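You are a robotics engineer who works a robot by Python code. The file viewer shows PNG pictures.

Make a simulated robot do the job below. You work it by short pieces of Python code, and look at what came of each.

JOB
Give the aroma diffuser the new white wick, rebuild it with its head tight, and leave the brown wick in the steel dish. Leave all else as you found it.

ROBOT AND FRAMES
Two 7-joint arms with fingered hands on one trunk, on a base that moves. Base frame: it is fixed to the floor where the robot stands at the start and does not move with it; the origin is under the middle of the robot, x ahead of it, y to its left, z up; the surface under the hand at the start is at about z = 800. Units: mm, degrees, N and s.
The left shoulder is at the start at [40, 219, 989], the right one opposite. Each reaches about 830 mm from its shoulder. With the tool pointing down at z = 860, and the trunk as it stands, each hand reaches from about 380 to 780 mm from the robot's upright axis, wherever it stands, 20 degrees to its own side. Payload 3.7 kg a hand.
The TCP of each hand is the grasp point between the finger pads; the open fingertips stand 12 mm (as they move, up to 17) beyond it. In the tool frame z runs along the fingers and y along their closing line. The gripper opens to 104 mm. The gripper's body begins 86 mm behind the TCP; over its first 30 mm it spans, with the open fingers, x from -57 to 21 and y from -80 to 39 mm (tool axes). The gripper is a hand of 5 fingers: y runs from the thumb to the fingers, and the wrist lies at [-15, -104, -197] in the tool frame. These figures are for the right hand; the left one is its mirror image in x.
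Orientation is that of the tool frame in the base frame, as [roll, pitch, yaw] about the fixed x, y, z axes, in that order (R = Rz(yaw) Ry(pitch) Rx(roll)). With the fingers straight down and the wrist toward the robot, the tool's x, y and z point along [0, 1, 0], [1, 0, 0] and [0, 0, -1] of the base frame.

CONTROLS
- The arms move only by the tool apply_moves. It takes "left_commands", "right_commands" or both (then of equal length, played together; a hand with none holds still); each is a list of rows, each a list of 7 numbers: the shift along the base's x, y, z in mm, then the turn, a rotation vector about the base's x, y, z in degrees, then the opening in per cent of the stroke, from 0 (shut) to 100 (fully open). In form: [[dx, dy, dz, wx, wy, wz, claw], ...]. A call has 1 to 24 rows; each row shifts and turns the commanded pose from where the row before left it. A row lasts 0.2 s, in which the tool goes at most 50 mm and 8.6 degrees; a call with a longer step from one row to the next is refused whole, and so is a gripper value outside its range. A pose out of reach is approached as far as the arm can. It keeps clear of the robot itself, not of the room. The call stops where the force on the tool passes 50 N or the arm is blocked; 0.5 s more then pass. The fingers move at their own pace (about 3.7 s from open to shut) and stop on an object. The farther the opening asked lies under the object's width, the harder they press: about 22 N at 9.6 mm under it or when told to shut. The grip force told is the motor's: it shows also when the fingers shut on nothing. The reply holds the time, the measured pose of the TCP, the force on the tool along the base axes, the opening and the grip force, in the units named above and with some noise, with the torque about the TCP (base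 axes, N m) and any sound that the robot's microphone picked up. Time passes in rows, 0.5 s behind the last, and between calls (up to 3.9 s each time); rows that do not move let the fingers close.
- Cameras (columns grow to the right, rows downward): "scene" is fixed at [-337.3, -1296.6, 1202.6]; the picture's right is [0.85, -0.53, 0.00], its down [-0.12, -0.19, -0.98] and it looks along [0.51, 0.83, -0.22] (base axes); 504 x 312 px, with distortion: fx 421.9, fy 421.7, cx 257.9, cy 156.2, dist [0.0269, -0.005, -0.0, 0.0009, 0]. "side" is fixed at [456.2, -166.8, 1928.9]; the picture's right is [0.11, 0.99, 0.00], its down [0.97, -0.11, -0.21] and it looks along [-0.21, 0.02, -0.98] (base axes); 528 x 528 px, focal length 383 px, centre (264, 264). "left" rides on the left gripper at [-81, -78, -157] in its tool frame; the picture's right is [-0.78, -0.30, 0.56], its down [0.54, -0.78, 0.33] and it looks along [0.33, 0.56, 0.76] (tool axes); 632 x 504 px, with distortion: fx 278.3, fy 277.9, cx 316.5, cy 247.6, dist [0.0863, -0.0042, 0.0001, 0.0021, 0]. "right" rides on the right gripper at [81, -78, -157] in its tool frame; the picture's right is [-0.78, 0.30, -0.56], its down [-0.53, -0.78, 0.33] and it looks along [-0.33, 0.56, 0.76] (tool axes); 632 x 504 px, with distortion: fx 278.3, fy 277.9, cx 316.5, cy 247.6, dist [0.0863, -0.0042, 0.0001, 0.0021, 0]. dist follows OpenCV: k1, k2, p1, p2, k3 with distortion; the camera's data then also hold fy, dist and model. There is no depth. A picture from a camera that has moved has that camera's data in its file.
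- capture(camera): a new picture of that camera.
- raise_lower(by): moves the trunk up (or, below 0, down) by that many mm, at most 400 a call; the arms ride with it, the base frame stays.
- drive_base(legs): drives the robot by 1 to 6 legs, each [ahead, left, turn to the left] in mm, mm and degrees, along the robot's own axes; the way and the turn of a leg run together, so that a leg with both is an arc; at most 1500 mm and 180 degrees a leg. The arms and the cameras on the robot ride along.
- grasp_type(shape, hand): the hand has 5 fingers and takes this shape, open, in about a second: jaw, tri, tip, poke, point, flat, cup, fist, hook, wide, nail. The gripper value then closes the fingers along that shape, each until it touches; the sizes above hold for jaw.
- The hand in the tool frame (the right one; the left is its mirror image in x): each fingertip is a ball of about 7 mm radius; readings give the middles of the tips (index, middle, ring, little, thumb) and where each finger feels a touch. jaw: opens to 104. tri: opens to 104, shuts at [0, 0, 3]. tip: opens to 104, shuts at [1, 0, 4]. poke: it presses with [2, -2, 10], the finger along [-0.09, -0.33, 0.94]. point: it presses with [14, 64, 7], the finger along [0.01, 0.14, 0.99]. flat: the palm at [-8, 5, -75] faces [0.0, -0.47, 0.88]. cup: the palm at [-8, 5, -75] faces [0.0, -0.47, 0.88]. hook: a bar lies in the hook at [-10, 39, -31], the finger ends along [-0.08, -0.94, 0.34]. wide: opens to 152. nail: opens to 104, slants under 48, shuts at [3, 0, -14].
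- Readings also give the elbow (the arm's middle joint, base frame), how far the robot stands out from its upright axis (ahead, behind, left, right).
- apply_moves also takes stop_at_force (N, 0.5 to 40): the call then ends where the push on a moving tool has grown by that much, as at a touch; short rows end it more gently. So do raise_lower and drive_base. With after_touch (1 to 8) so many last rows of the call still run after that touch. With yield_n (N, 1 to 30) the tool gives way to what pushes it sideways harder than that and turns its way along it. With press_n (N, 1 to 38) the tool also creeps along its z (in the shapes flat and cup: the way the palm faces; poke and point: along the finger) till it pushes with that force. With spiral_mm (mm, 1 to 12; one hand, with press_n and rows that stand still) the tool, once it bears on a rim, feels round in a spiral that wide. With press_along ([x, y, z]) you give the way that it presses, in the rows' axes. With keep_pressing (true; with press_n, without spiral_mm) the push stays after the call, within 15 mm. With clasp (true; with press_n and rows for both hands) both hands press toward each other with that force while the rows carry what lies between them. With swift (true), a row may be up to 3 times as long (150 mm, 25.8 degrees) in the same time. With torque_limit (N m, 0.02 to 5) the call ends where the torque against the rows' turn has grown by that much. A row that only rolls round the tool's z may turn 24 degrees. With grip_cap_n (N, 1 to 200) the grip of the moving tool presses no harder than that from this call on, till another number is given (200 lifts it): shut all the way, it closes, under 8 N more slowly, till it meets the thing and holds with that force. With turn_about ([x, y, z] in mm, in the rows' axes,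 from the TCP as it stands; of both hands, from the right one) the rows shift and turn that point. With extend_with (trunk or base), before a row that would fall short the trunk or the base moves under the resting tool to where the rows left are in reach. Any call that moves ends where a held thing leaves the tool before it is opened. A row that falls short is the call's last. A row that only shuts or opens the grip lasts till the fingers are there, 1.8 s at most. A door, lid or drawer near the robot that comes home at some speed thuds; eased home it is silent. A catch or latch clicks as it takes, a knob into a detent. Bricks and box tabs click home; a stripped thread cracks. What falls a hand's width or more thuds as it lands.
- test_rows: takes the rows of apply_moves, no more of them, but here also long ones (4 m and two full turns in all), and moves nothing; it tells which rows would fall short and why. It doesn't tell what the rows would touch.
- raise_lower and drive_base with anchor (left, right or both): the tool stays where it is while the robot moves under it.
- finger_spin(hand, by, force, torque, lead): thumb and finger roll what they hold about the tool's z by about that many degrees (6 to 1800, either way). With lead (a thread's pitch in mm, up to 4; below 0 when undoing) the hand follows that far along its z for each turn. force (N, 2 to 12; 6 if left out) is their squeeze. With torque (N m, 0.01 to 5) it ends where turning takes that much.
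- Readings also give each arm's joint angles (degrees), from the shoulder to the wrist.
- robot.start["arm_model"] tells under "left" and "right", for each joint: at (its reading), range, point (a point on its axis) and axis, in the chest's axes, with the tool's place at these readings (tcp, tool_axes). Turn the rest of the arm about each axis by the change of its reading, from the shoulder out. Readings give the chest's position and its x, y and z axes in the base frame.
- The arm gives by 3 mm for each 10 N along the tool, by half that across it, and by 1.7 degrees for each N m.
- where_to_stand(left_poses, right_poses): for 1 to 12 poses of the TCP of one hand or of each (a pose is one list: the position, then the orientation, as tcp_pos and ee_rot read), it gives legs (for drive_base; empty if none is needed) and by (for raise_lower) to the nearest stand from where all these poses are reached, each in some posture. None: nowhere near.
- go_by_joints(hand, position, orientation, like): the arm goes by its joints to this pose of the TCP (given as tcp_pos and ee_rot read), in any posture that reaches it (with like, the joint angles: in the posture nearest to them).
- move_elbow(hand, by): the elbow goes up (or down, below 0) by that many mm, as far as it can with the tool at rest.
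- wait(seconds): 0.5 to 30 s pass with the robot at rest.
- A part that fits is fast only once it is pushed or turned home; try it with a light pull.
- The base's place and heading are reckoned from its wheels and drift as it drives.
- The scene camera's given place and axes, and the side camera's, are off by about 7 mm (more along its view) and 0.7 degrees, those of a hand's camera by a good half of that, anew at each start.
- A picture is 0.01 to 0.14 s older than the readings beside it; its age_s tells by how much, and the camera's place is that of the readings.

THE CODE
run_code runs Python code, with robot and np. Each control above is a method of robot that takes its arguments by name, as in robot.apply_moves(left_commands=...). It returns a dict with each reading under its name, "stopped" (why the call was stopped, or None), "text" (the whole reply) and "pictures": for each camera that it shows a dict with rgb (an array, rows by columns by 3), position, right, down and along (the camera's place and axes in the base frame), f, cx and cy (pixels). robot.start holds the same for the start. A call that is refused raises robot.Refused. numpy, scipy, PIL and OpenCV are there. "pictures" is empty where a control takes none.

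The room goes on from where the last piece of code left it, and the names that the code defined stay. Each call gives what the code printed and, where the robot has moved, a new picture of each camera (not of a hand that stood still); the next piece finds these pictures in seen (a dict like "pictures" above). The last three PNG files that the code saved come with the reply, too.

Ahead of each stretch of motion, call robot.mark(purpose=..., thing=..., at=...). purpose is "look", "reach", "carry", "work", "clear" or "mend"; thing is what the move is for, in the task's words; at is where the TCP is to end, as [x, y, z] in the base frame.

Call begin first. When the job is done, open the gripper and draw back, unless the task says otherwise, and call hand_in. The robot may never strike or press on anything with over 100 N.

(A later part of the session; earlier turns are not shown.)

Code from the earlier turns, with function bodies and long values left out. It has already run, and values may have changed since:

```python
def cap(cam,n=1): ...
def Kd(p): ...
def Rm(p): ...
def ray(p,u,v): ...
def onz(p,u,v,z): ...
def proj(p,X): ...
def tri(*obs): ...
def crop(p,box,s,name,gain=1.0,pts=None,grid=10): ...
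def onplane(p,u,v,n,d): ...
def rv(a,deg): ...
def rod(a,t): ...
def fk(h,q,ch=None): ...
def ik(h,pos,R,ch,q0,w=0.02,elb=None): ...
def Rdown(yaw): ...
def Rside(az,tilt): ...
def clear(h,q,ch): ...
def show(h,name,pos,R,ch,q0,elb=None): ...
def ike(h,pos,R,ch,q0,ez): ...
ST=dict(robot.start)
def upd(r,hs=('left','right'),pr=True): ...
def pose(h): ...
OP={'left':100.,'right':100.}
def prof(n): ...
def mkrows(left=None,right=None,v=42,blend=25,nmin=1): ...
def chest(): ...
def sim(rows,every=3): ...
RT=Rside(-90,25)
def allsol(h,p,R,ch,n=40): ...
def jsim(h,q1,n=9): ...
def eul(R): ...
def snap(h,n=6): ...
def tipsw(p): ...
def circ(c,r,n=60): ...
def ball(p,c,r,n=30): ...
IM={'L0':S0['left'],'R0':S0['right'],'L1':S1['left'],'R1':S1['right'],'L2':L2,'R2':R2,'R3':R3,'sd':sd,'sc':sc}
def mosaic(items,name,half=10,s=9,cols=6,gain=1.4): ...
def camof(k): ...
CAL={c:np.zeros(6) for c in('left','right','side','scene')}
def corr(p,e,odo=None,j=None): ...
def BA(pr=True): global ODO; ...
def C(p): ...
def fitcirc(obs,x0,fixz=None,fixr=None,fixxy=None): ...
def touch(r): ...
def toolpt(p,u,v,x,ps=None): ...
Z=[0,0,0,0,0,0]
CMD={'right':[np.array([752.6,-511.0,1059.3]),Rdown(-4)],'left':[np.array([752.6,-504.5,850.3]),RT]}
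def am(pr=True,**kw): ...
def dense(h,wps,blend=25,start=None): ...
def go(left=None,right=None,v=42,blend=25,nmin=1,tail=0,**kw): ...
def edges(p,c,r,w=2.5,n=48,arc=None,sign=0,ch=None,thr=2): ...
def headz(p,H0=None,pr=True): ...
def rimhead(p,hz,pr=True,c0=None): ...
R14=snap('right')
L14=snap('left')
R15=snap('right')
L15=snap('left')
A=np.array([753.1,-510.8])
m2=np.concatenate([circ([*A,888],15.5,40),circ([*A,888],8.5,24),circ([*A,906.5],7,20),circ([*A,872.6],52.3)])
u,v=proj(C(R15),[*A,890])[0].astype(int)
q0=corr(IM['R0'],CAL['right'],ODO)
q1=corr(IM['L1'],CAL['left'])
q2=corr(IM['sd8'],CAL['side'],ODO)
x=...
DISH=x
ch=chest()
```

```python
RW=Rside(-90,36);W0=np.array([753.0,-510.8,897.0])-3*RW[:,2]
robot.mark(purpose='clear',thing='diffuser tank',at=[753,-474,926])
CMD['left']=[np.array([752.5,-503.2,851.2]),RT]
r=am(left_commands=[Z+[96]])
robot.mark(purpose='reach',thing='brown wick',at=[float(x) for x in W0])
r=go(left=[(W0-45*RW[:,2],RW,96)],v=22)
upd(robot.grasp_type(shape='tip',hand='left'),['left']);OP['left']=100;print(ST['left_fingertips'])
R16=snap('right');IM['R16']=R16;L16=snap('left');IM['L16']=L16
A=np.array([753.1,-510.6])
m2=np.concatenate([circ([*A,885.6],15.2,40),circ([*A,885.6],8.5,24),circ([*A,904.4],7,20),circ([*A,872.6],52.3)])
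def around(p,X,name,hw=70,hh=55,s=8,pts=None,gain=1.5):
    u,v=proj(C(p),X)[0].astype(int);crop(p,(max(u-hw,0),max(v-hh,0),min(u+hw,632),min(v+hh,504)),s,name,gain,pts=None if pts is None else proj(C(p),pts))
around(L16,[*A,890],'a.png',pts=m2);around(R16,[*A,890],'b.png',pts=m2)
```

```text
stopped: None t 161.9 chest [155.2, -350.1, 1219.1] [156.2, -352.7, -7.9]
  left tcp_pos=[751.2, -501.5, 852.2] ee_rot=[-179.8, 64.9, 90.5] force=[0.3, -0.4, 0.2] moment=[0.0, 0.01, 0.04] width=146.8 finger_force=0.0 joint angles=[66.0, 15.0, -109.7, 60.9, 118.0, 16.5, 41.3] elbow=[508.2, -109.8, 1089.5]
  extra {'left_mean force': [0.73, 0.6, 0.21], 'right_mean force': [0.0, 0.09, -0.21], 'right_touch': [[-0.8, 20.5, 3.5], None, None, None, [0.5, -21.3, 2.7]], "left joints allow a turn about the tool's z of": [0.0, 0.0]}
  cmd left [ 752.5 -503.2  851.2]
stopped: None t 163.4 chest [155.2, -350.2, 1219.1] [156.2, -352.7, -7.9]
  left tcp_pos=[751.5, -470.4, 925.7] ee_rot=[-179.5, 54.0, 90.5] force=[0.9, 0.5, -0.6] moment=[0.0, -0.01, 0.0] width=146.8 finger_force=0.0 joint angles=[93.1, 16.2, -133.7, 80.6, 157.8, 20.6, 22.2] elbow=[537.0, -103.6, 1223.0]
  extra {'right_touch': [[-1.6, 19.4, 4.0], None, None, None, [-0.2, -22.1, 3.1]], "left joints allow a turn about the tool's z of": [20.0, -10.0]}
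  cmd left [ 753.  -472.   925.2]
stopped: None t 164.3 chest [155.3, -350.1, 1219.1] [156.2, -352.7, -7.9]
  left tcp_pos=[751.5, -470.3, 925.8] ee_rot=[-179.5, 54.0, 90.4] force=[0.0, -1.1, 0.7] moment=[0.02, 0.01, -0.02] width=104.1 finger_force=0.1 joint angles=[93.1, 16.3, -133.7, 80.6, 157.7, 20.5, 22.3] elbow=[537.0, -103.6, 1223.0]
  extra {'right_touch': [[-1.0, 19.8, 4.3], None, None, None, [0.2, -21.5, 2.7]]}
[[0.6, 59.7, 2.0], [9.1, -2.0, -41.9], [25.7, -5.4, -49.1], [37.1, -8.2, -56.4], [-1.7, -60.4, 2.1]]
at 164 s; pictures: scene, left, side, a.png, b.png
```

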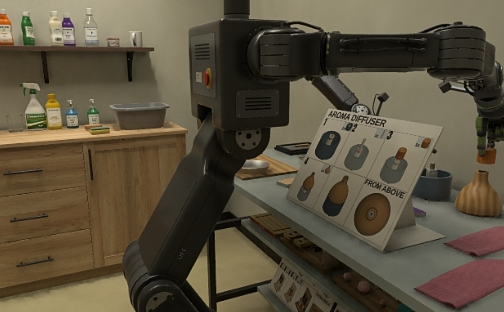

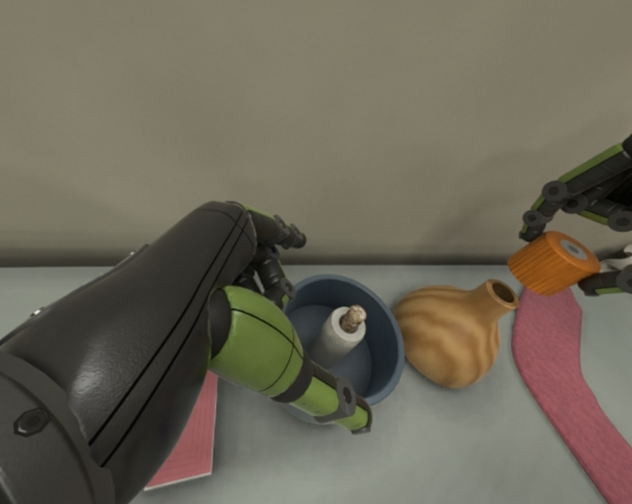

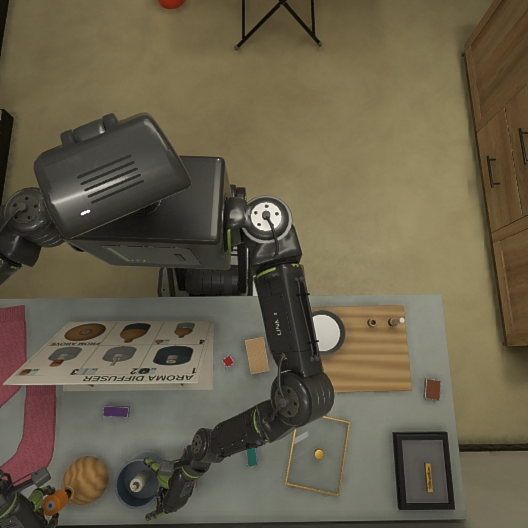

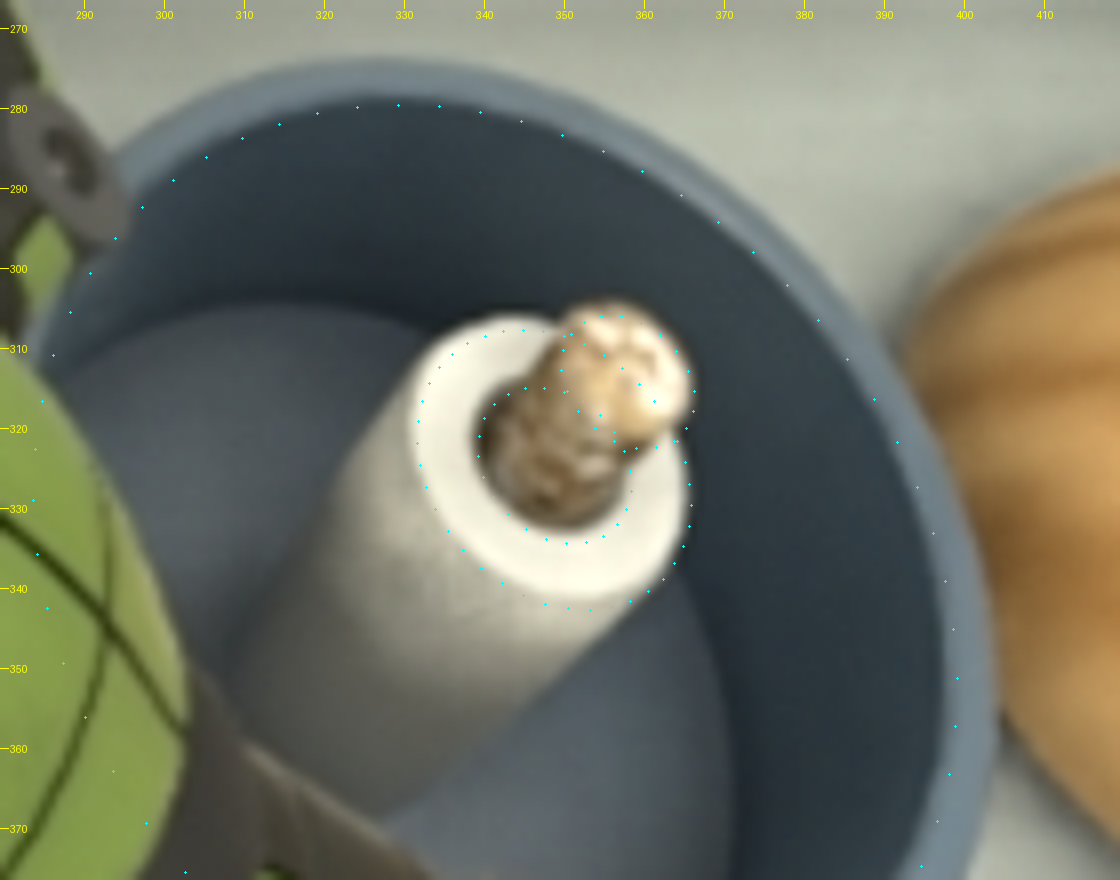

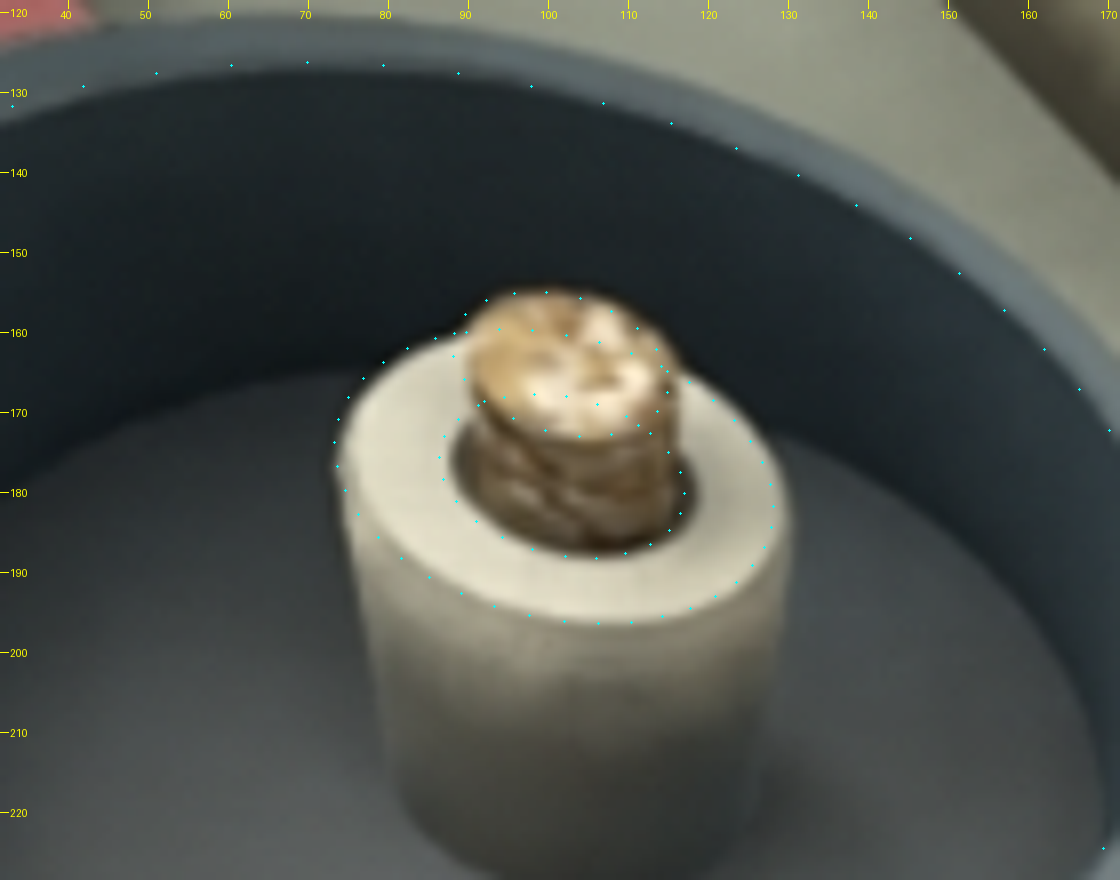

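```python
CMD['left']=[np.array([751.6,-470.5,925.7]),pose('left')[1]]
W1=np.array([753.9,-510.9,897.3])-3*RW[:,2]
rows=mkrows(left=[(W1,RW,40),(W1+[0,0,85],RW,40)],v=15,blend=0);sim(rows,2)
def fingerpts(p,X): return p['R'].T@(X-p['tcp'])
```

```text
left 0 [ 752. -475.  923.] 0.0 [  92.   16. -133.   80.  158.   21.   22.] [ 540. -111. 1218.] (np.float64(127.0), 166)
left 2 [ 753. -495.  908.] 0.0 [  89.   12. -133.   75.  158.   21.   23.] [ 541. -132. 1203.] (np.float64(119.0), 168)
left 4 [ 754. -508.  911.] 0.0 [  90.   10. -134.   74.  160.   21.   23.] [ 541. -144. 1206.] (np.float64(115.0), 170)
left 6 [ 754. -508.  939.] 0.0 [  95.    9. -136.   77.  163.   21.   23.] [ 541. -144. 1234.] (np.float64(119.0), 174)
left 8 [ 754. -508.  967.] 0.0 [ 101.    8. -140.   80.  163.   21.   30.] [ 538. -151. 1267.] (np.float64(126.0), 181)
left 10 [ 754. -508.  984.] 0.0 [ 105.    7. -142.   82.  163.   21.   33.] [ 535. -155. 1285.] (np.float64(131.0), 188)
every row is in reach
left fingertips at the last pose, as now bent (base frame): [[814.0, -509.0, 983.0], [753.0, -469.0, 1001.0], [749.0, -453.0, 992.0], [747.0, -441.0, 987.0], [695.0, -511.0, 984.0]]
at 164 s; pictures: scene, side
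```

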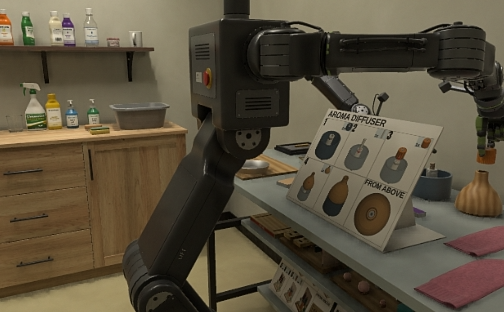

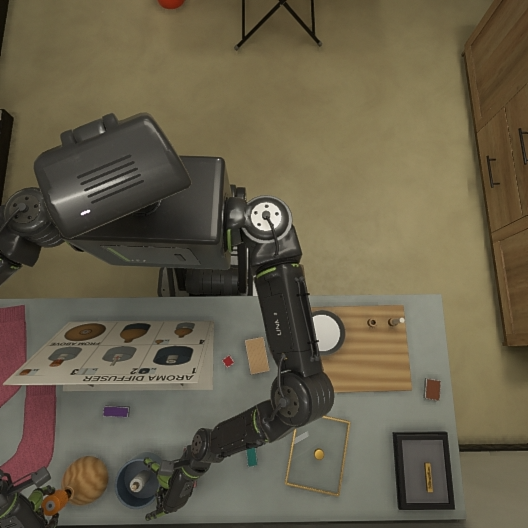

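```python
OP['left']=32
r=go(left=[(W1,RW,32)],v=6,tail=3,stop_at_force=4);print(ST['left_fingertips'])
R17=snap('right');IM['R17']=R17;L17=snap('left');IM['L17']=L17
tp=tipsw(L17);ln=np.linspace(tp[0],tp[4],21);print(tp[[0,4]])
around(L17,[*A,890],'a.png',pts=np.r_[m2,ln,ball(C(L17),tp[0],7),ball(C(L17),tp[4],7)]);around(R17,[*A,890],'b.png',pts=np.r_[m2,ln,ball(C(R17),tp[0],7),ball(C(R17),tp[4],7)])
```

```text
stopped: None t 167.1 chest [155.3, -350.4, 1219.1] [156.2, -352.7, -7.9]
  left tcp_pos=[754.0, -507.7, 899.9] ee_rot=[-179.7, 54.0, 90.2] force=[-0.3, -0.4, -0.3] moment=[0.01, 0.02, 0.02] width=34.7 finger_force=0.1 joint angles=[88.0, 9.5, -132.8, 71.9, 158.5, 20.2, 22.6] elbow=[535.6, -141.9, 1196.9]
  extra {'left_mean force': [-0.18, -0.21, 0.32], 'right_mean force': [-0.33, -0.06, 0.04], 'right_touch': [[-1.0, 19.1, 4.4], None, None, None, [0.2, -20.9, 3.1]], "left joints allow a turn about the tool's z of": [10.0, -10.0]}
  cmd left [ 753.9 -508.5  899.1]
[[-0.5, 24.1, 3.4], [9.7, -4.1, -46.7], [24.9, -6.6, -54.9], [36.5, -7.9, -62.5], [-0.1, -25.1, 2.7]]
[[ 778.09270433 -510.76251933  898.23189534]
 [ 728.89381869 -509.92442176  898.47115159]]
at 167 s; pictures: scene, left, side, a.png, b.png
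```

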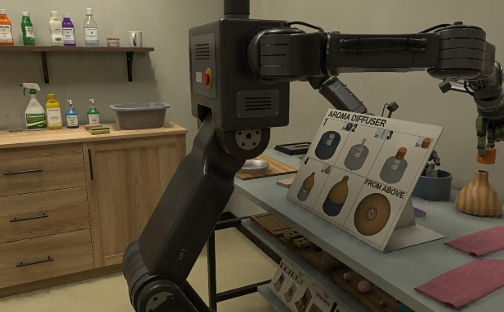

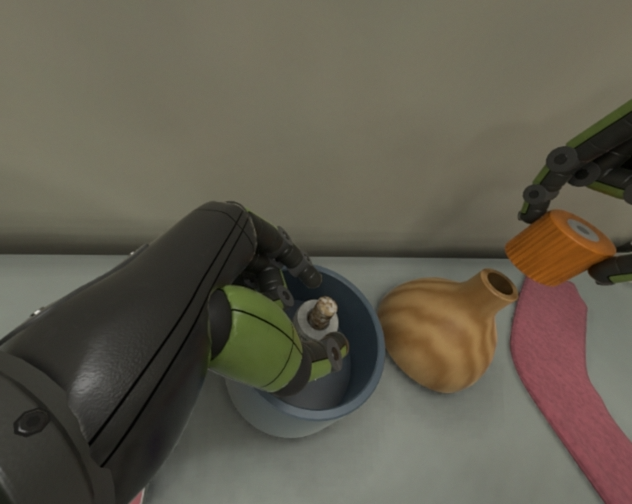

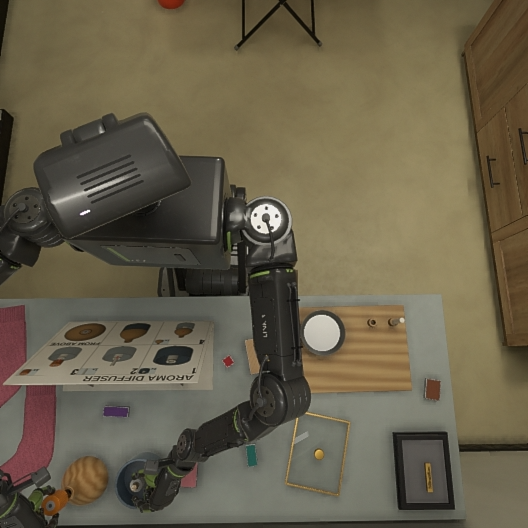

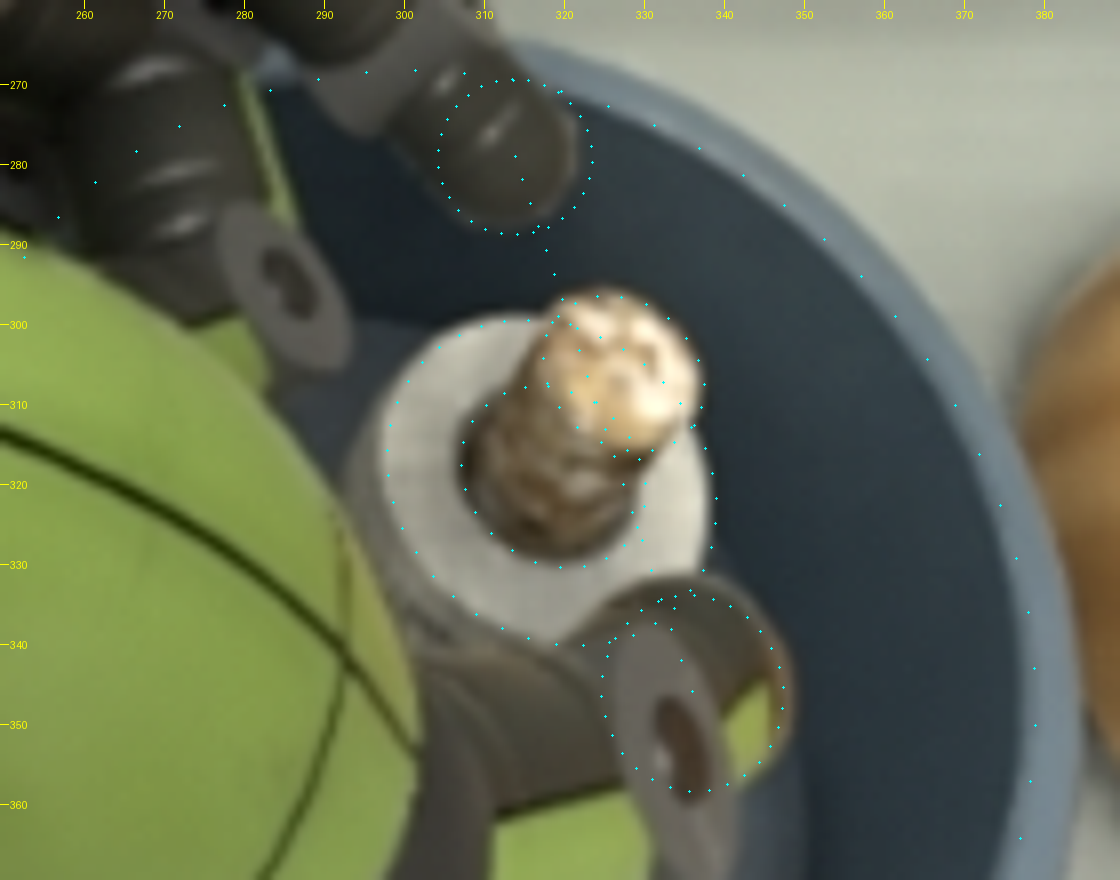

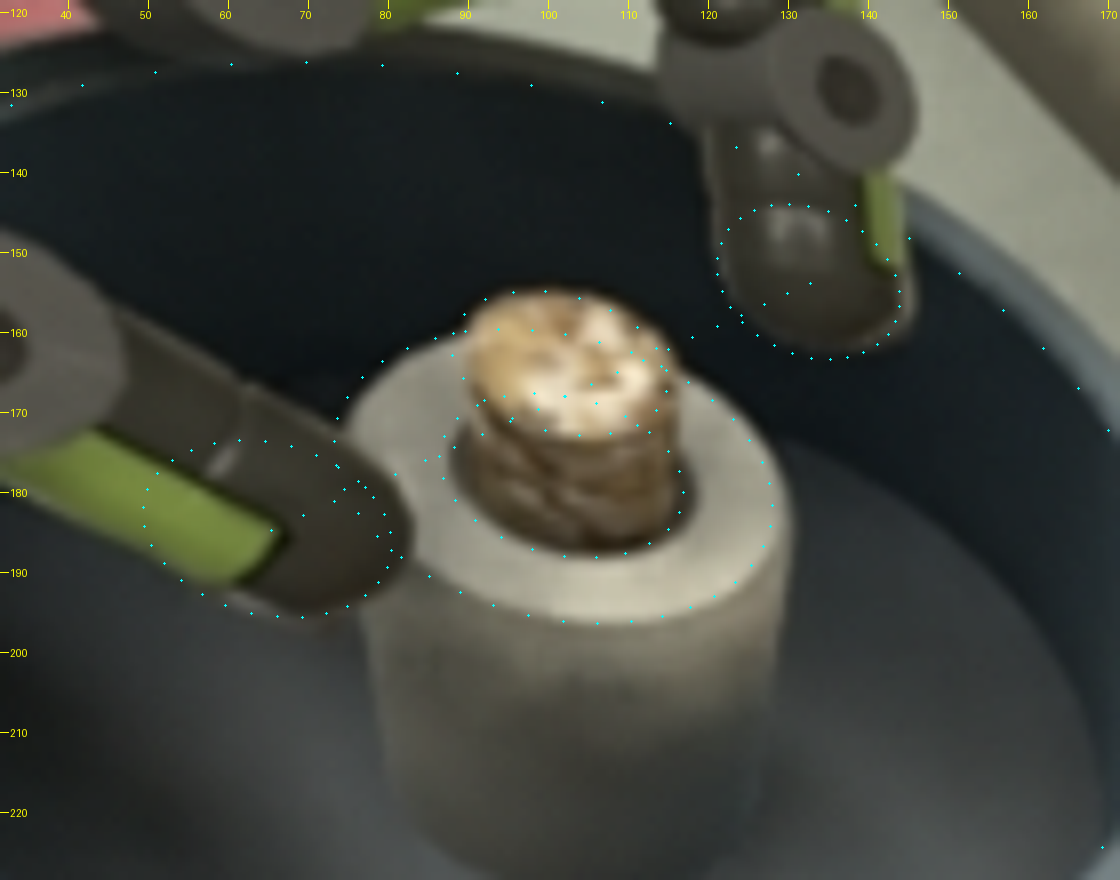

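```python
r=am(left_commands=[[0,-.3,-1,0,0,0,26],Z+[3],Z+[3]],grip_cap_n=7);print(ST['left_fingertips'])
R18=snap('right',3);L18=snap('left',3)
around(L18,[*A,890],'a.png',pts=m2);around(R18,[*A,890],'b.png',pts=m2)
```

```text
stopped: None t 169.4 chest [155.2, -350.4, 1219.1] [156.2, -352.7, -7.9]
  left tcp_pos=[754.4, -507.0, 897.5] ee_rot=[-179.7, 54.0, 90.2] force=[0.6, 0.0, 1.0] moment=[0.0, 0.0, -0.01] width=12.4 finger_force=7.1 joint angles=[87.6, 9.5, -132.6, 71.6, 158.1, 20.1, 22.6] elbow=[539.8, -140.0, 1195.7]
  extra {'left_mean force': [-0.67, 0.15, -0.08], 'left_touch': [[-1.2, 7.1, 4.7], None, None, None, [-0.6, -7.4, 4.3]], 'right_mean force': [-0.03, -0.32, -0.78], 'right_touch': [[-1.1, 20.4, 3.7], None, None, None, [-0.5, -20.2, 3.1]], "left joints allow a turn about the tool's z of": [10.0, -10.0]}
  cmd left [ 753.9 -508.8  898.1]
[[-0.5, 11.7, 3.0], [8.0, -4.5, -53.4], [23.3, -6.7, -61.2], [35.7, -7.7, -66.7], [0.3, -13.2, 3.0]]
at 169 s; pictures: scene, left, side, a.png, b.png
```

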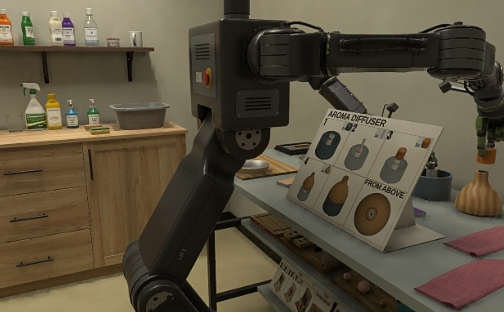

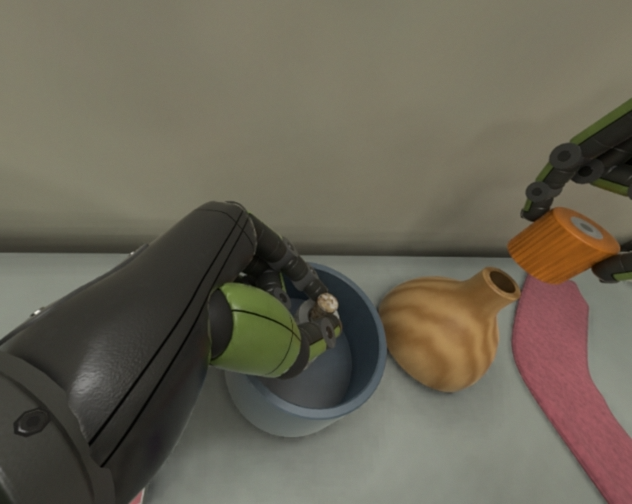

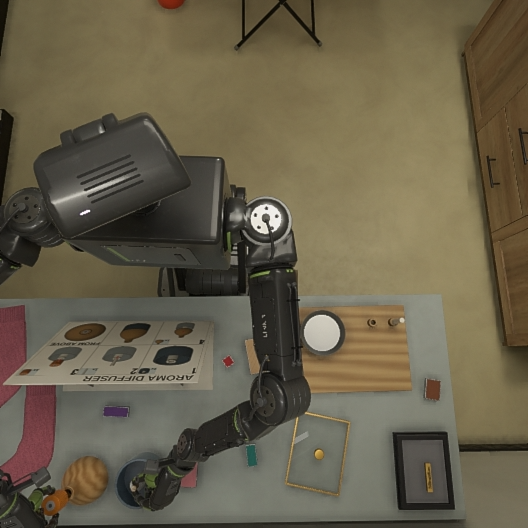

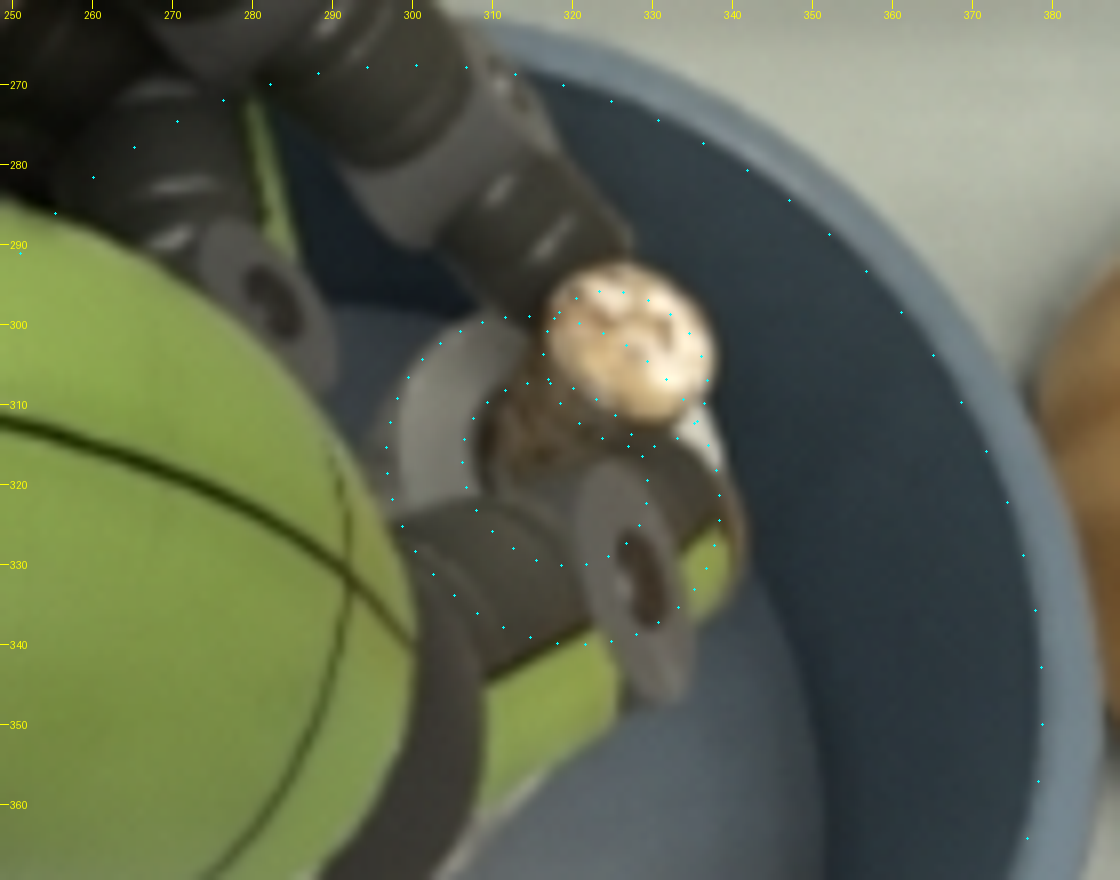

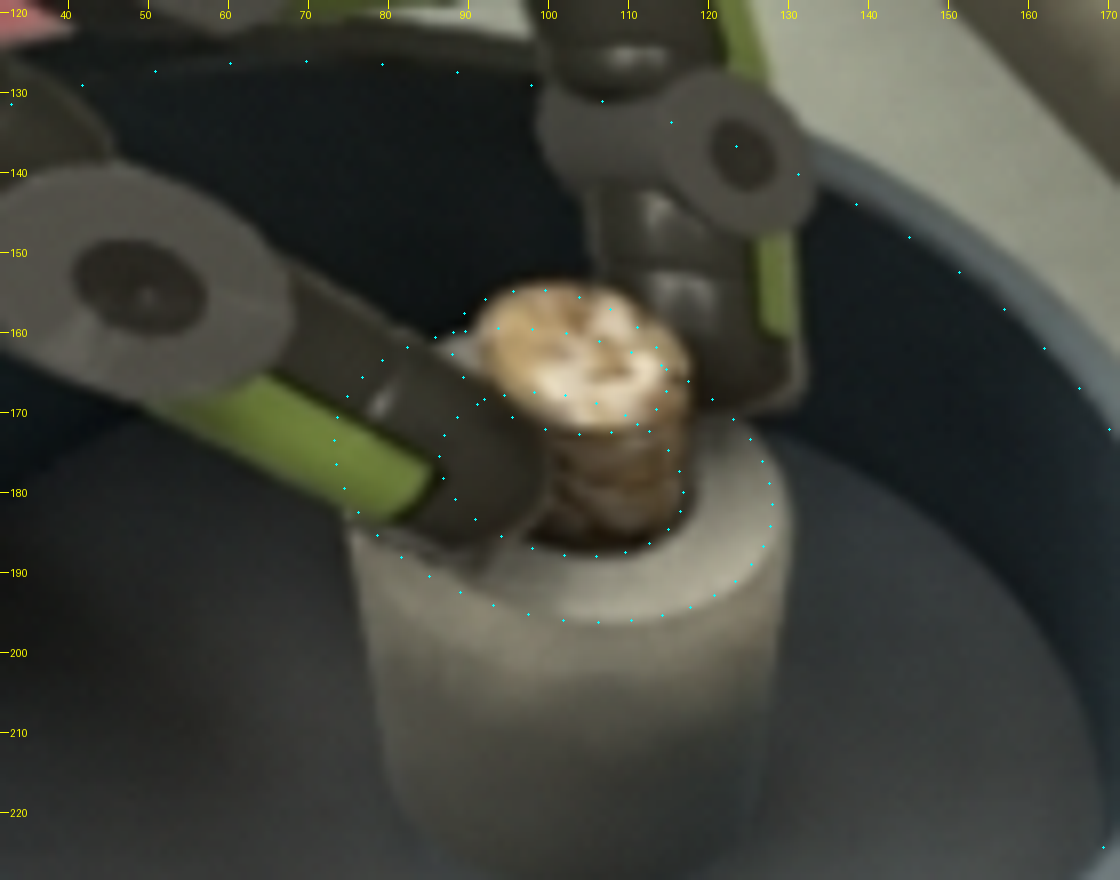

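```python
robot.mark(purpose='work',thing='brown wick (pull out)',at=[753.4,-508.8,985])
r=go(left=[([753.4,-508.8,985],None,3)],v=7)
R19=snap('right',4);L19=snap('left',4);IM['R19']=R19;IM['L19']=L19
around(L19,[*A,920],'a.png',pts=m2[:64]);around(R19,[*A,925],'b.png',hh=75,s=6,pts=m2[:64])
RD=Rside(-180,110);wt=RW.T@[0,0,-1];print('wick dir',RD@wt)
PD=np.array([DISH[0]-38,DISH[1],905])
qd,e=ik('left',PD,RD,chest(),np.array([85,117,-125,122,126,-35,-120.]));print(qd.round(),e);jsim('left',qd,11)
show('left','low',PD-[0,0,70],RD,chest(),qd)
```

```text
stopped: None t 173.4 chest [155.3, -350.4, 1219.1] [156.2, -352.7, -7.9]
  left tcp_pos=[753.1, -506.6, 986.0] ee_rot=[-179.7, 54.0, 90.2] force=[0.8, 0.2, 0.0] moment=[-0.01, -0.01, -0.03] width=12.4 finger_force=6.8 joint angles=[104.5, 8.1, -140.3, 81.8, 165.1, 19.9, 29.2] elbow=[529.8, -147.1, 1285.1]
  extra {'left_touch': [[-0.9, 7.5, 4.0], None, None, None, [-1.0, -7.6, 3.5]], 'right_touch': [[-0.5, 19.1, 4.1], None, None, None, [0.8, -20.3, 3.4]], "left joints allow a turn about the tool's z of": [30.0, 0.0]}
  cmd left [ 753.4 -508.8  985. ]
wick dir [ 9.61261696e-01  1.17720606e-16 -2.75637356e-01]
[  78.  127. -114.  128.  123.  -44. -117.] 0.0032817127789074594
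0.0 [ 755. -508.  988.] z [ 0.   -0.81 -0.59] y [ 1. -0.  0.] elb [ 535. -150. 1284.] (np.float64(133.0), 190) e1 806.0
0.1 [ 744. -438.  955.] z [-0.06 -0.72 -0.69] y [ 0.99 -0.11  0.02] elb [ 533.  -86. 1268.] (np.float64(146.0), 168) e1 788.0
0.2 [ 722. -371.  929.] z [-0.12 -0.64 -0.76] y [ 0.97 -0.23  0.04] elb [ 518.  -24. 1251.] (np.float64(171.0), 137) e1 758.0
0.3 [ 692. -307.  909.] z [-0.15 -0.55 -0.82] y [ 0.93 -0.37  0.07] elb [ 489.   34. 1235.] (np.float64(198.0), 122) e1 722.0
0.4 [ 657. -248.  894.] z [-0.16 -0.47 -0.87] y [ 0.86 -0.5   0.12] elb [ 449.   84. 1221.] (np.float64(222.0), 140) e1 680.0
0.5 [ 617. -192.  885.] z [-0.12 -0.39 -0.91] y [ 0.76 -0.62  0.16] elb [ 398.  125. 1212.] (np.float64(236.0), 184) e1 635.0
0.6 [ 575. -141.  880.] z [-0.06 -0.31 -0.95] y [ 0.64 -0.74  0.2 ] elb [ 340.  155. 1208.] (np.float64(254.0), 237) e1 587.0
0.7 [531. -95. 880.] z [ 0.03 -0.23 -0.97] y [ 0.5  -0.84  0.21] elb [ 276.  173. 1209.] (np.float64(276.0), 292) e1 538.0
0.8 [485. -54. 884.] z [ 0.13 -0.15 -0.98] y [ 0.34 -0.92  0.19] elb [ 211.  177. 1217.] (np.float64(302.0), 346) e1 488.0
0.9 [438. -20. 893.] z [ 0.24 -0.07 -0.97] y [ 0.17 -0.98  0.11] elb [ 148.  168. 1230.] (np.float64(328.0), 399) e1 437.0
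1.0 [390.   7. 905.] z [ 0.34 -0.   -0.94] y [ 0. -1.  0.] elb [  88.  146. 1248.] (np.float64(356.0), 448) e1 387.0
  left low err 0.0 [  85.  119. -132.  121.  124.  -35. -125.] margin 15.0 elbow [ 122.  161. 1220.] clear (np.float64(346.0), 431)
at 173 s; pictures: scene, left, side, a.png, b.png
```

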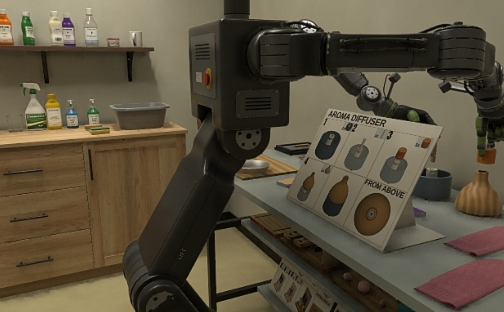

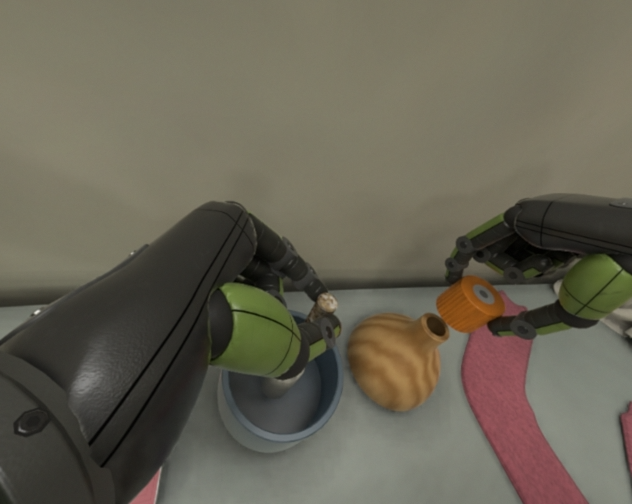

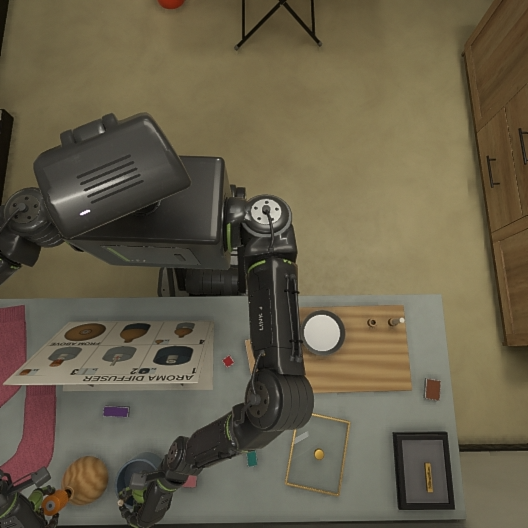

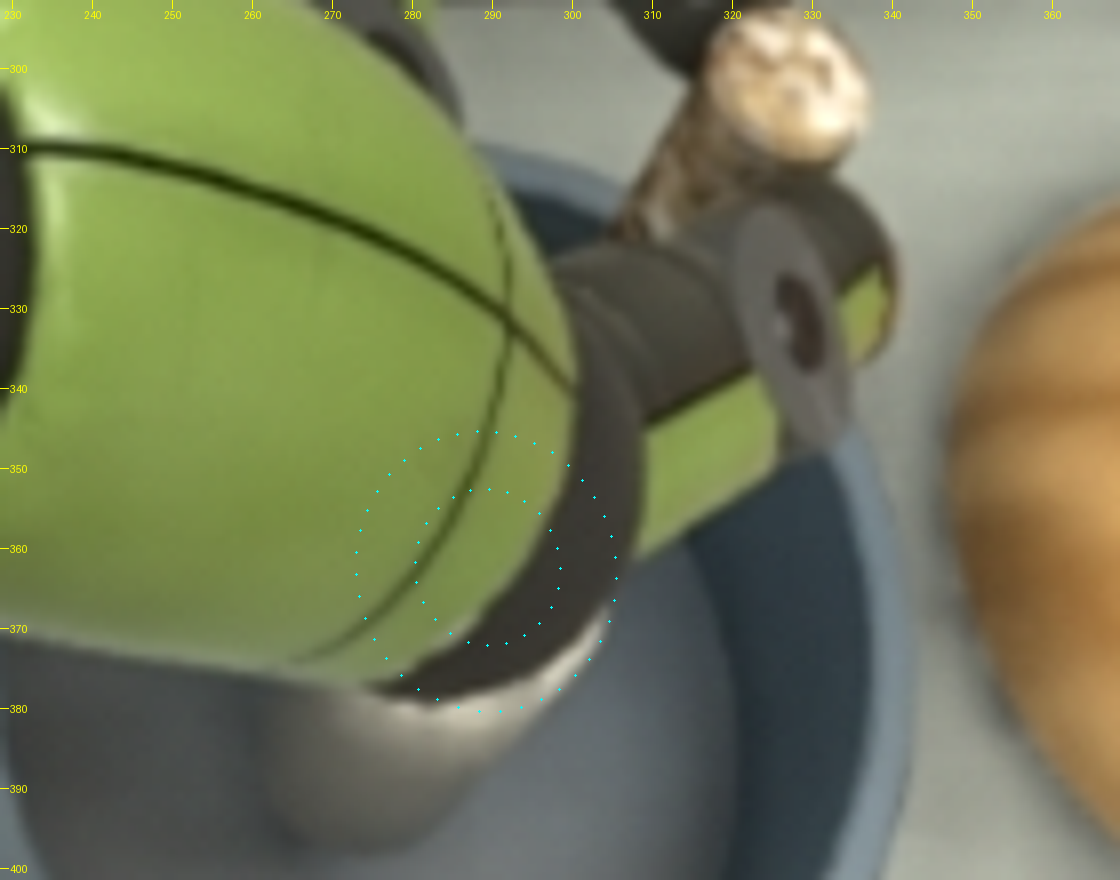

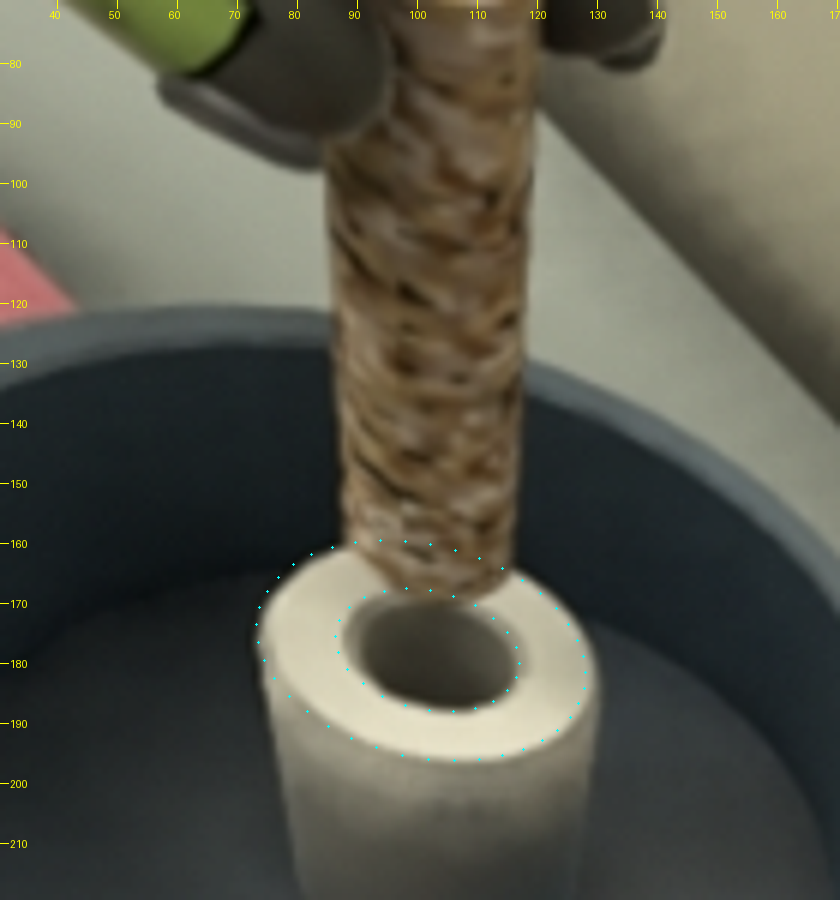

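```python
def jtip(h,q1,off,n=21):
    q0=np.array(ST[h+'_joint angles'],float)
    for t in np.linspace(0,1,n):
        q=q0+(q1-q0)*t;p,R,pts=fk(h,q,chest());print(round(t,2),p.round(),'tip',(p+R@off).round(),'wrist',pts[5].round(),clear(h,q,chest()))
PD=np.array([DISH[0]-38,DISH[1],965])
qd,e=ik('left',PD,RD,chest(),np.array([70,127,-110,128,123,-44,-117.]));print(qd.round(),e);jtip('left',qd,wt*80+[0,0,3],16)
q=qd
for z in(930,890,860,835): q=show('left','low',[PD[0],PD[1],z],RD,chest(),q)
print(tri((q1,383,254.5),(q0,354,188),(q2,319,454)))
```

```text
[  72.  132.  -99.  132.  130.  -50. -113.] 0.002216045866165532
0.0 [ 755. -508.  988.] tip [ 755. -511.  907.] wrist [ 650. -340. 1092.] (np.float64(133.0), 190)
0.07 [ 745. -465.  967.] tip [ 745. -462.  886.] wrist [ 652. -298. 1083.] (np.float64(139.0), 177)
0.13 [ 731. -424.  951.] tip [ 732. -416.  869.] wrist [ 650. -256. 1075.] (np.float64(149.0), 159)
0.2 [ 714. -383.  938.] tip [ 717. -372.  858.] wrist [ 644. -215. 1069.] (np.float64(166.0), 139)
0.27 [ 694. -344.  930.] tip [ 702. -330.  849.] wrist [ 635. -174. 1063.] (np.float64(181.0), 126)
0.33 [ 673. -305.  924.] tip [ 686. -290.  845.] wrist [ 621. -135. 1060.] (np.float64(196.0), 125)
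0.4 [ 651. -266.  921.] tip [ 671. -251.  843.] wrist [ 604.  -96. 1058.] (np.float64(206.0), 139)
0.47 [ 627. -229.  920.] tip [ 655. -213.  845.] wrist [ 583.  -59. 1059.] (np.float64(215.0), 166)
0.53 [ 602. -193.  920.] tip [ 638. -176.  849.] wrist [ 559.  -25. 1062.] (np.float64(227.0), 201)
0.6 [ 575. -157.  922.] tip [ 620. -141.  856.] wrist [ 532.    7. 1068.] (np.float64(243.0), 240)
0.67 [ 548. -123.  926.] tip [ 601. -107.  865.] wrist [ 502.   36. 1076.] (np.float64(261.0), 278)
0.73 [519. -92. 931.] tip [579. -77. 878.] wrist [ 471.   61. 1087.] (np.float64(281.0), 317)
0.8 [488. -62. 937.] tip [555. -49. 892.] wrist [ 437.   81. 1101.] (np.float64(302.0), 356)
0.87 [456. -36. 945.] tip [528. -26. 907.] wrist [ 403.   97. 1117.] (np.float64(324.0), 393)
0.93 [424. -13. 954.] tip [499.  -7. 924.] wrist [ 369.  107. 1135.] (np.float64(346.0), 429)
1.0 [390.   7. 965.] tip [468.   7. 940.] wrist [ 336.  111. 1155.] (np.float64(368.0), 464)
  left low err 0.0 [  73.  128. -107.  130.  127.  -45. -117.] margin 14.0 elbow [  85.  141. 1268.] clear (np.float64(361.0), 454)
  left low err 0.0 [  75.  124. -116.  127.  126.  -39. -121.] margin 17.0 elbow [ 104.  152. 1255.] clear (np.float64(354.0), 444)
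  left low err 0.0 [  77.  120. -123.  124.  127.  -35. -125.] margin 20.0 elbow [ 119.  159. 1242.] clear (np.float64(349.0), 437)
  left low err 0.0 [  80.  117. -129.  121.  128.  -32. -128.] margin 18.0 elbow [ 132.  164. 1230.] clear (np.float64(346.0), 431)
(array([740.2, -45.3, 843. ]), [0.7, 0.7, 0.4])
at 173 s; pictures: none, as the robot has not moved
```

```python
def gj(h,p,R,q):
    r=upd(robot.go_by_joints(hand=h,position=[float(x) for x in p],orientation=eul(R),like=[float(x) for x in q]),[h])
    CMD[h]=[np.array(p,float),R] if not r['stopped'] else list(pose(h));return r
robot.mark(purpose='carry',thing='brown wick',at=[390,7,835])
r=gj('left',PD,RD,qd)
L20=snap('left');IM['L20']=L20;IM['sc20']=cap('scene',5)
def wickpts(p,off0,dirn,L=86):
    a=p['tcp']+p['R']@off0;return np.linspace(a,a+p['R']@dirn*L,20)
wp=wickpts(L20,np.array([0,0,3])-8*wt,wt)
crop(L20,(100,150,560,504),2.5,'a.png',1.3,pts=proj(C(L20),np.r_[circ(DISH[:3],DISH[3]),wp]),grid=20)
crop(IM['sc20'],(200,90,320,190),8,'b.png',1.6,pts=proj(corr(IM['sc20'],CAL['scene'],ODO),np.r_[circ(DISH[:3],DISH[3]),wp]))
```

```text
Traceback (most recent call last):
  File "code43", line 5, in <module>
    r=gj('left',PD,RD,qd)
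  File "code43", line 2, in gj
    r=upd(robot.go_by_joints(hand=h,position=[float(x) for x in p],orientation=eul(R),like=[float(x) for x in q]),[h])
          ~~~~~~~~~~~~~~~~~~^^^^^^^^^^^^^^^^^^^^^^^^^^^^^^^^^^^^^^^^^^^^^^^^^^^^^^^^^^^^^^^^^^^^^^^^^^^^^^^^^^^^^
Refused: it found no way there; nothing moved
at 173 s; pictures: scene, side
```

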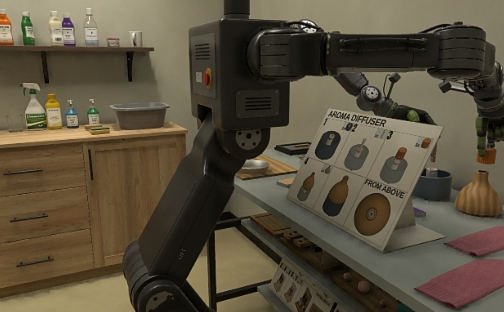

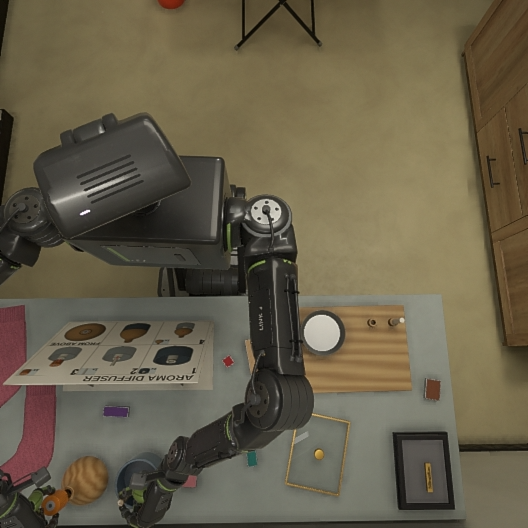

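```python
def jwps(h,q1,n=6,zf=None):
    q0=np.array(ST[h+'_joint angles'],float);out=[]
    for t in np.linspace(0,1,n+1)[1:]:
        p,R,_=fk(h,q0+(q1-q0)*t,chest());u,s,vt=np.linalg.svd(R)
        if zf: p[2]=zf(t)
        out.append((p,u@vt))
    return out
PD=np.array([DISH[0]-38,DISH[1],900])
qd,e=ik('left',PD,RD,chest(),np.array([85,117,-125,122,126,-35,-120.]))
wps=jwps('left',qd,6,lambda t:985-85*t)[:-1]+[(PD,RD)]
rows=mkrows(left=wps,v=40);print(len(rows['left_commands']));sim(rows,2)
```

```text
20
left 0 [ 750. -491.  984.] 0.0 [ 105.   11. -141.   84.  163.   19.   28.] [ 535. -135. 1286.] (np.float64(134.0), 185)
left 2 [ 736. -422.  976.] 0.0 [ 108.   21. -142.   91.  153.   13.   23.] [ 526.  -77. 1296.] (np.float64(153.0), 169)
left 4 [ 711. -348.  966.] 0.0 [ 109.   34. -141.   97.  142.    5.   15.] [ 503.   -8. 1292.] (np.float64(179.0), 143)
left 6 [ 676. -278.  957.] 0.0 [ 108.   49. -138.  103.  132.   -4.    4.] [ 463.   62. 1274.] (np.float64(200.0), 140)
left 8 [ 634. -212.  947.] 0.0 [ 105.   66. -132.  109.  126.  -14.  -14.] [ 403.  121. 1246.] (np.float64(215.0), 170)
left 10 [ 587. -153.  937.] 0.0 [ 104.   81. -130.  114.  124.  -23.  -34.] [ 333.  158. 1225.] (np.float64(239.0), 227)
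left 12 [ 538. -100.  928.] 0.0 [ 105.   95. -129.  118.  122.  -33.  -53.] [ 257.  175. 1205.] (np.float64(270.0), 291)
left 14 [490. -57. 919.] 0.0 [ 104.  109. -127.  122.  118.  -42.  -70.] [ 183.  173. 1188.] (np.float64(300.0), 347)
left 16 [442. -23. 910.] 0.0 [ 102.  121. -124.  125.  115.  -50.  -88.] [ 119.  157. 1180.] (np.float64(327.0), 398)
left 18 [399.   3. 903.] 0.0 [  99.  131. -122.  127.  112.  -56. -104.] [  67.  133. 1180.] (np.float64(352.0), 439)
left 19 [389.   9. 901.] 0.0 [  98.  133. -122.  128.  111.  -57. -108.] [  57.  127. 1181.] (np.float64(357.0), 449)
every row is in reach
left fingertips at the last pose, as now bent (base frame): [[392.0, -4.0, 896.0], [379.0, 11.0, 957.0], [392.0, 12.0, 970.0], [402.0, 14.0, 978.0], [392.0, 20.0, 897.0]]
at 173 s; pictures: scene, side
```

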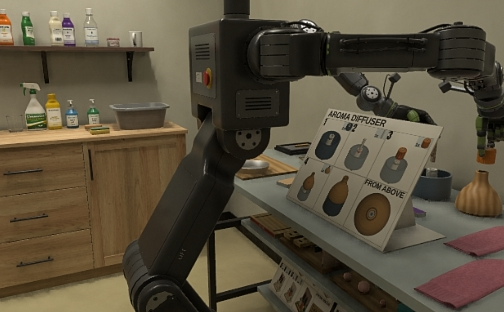

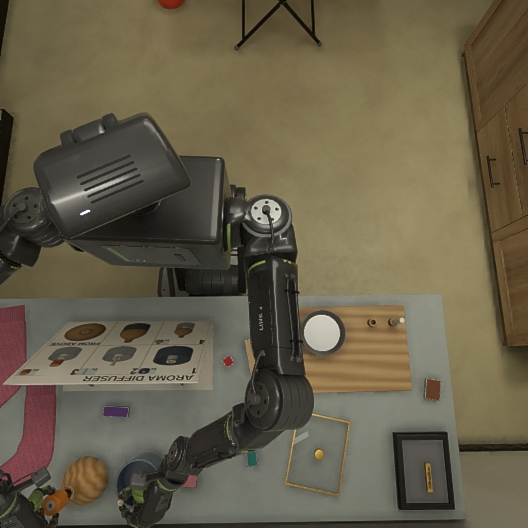

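```python
robot.mark(purpose='carry',thing='brown wick',at=[390,7,835])
r=go(left=wps,v=40)
L20=snap('left');IM['L20']=L20;IM['sc20']=cap('scene',5)
def wickpts(p,off0,dirn,L=86):
    a=p['tcp']+p['R']@off0;return np.linspace(a,a+p['R']@dirn*L,20)
wp=wickpts(L20,np.array([0,0,3])-8*wt,wt)
crop(L20,(100,150,560,504),2.5,'a.png',1.3,pts=proj(C(L20),np.r_[circ(DISH[:3],DISH[3]),wp]),grid=20)
crop(IM['sc20'],(200,90,320,190),8,'b.png',1.6,pts=proj(corr(IM['sc20'],CAL['scene'],ODO),np.r_[circ(DISH[:3],DISH[3]),wp]))
```

```text
stopped: None t 178.5 chest [153.0, -349.8, 1219.8] [156.2, -352.7, -7.9]
  left tcp_pos=[391.9, 7.5, 900.4] ee_rot=[180.0, -19.7, -0.1] force=[0.4, 0.9, 0.0] moment=[0.01, 0.0, 0.0] width=12.2 finger_force=6.9 joint angles=[93.0, 129.8, -120.4, 127.7, 114.2, -52.6, -109.4] elbow=[68.0, 139.9, 1199.5]
  extra {'left_touch': [[-2.1, 6.4, 3.3], None, None, None, [-0.7, -6.4, 2.8]], 'right_touch': [[-1.2, 19.8, 3.2], None, None, None, [0.0, -20.5, 2.8]], "left joints allow a turn about the tool's z of": [110.0, -90.0]}
  cmd left [389.8   6.9 900. ]
at 179 s; pictures: scene, left, side, a.png, b.png
```

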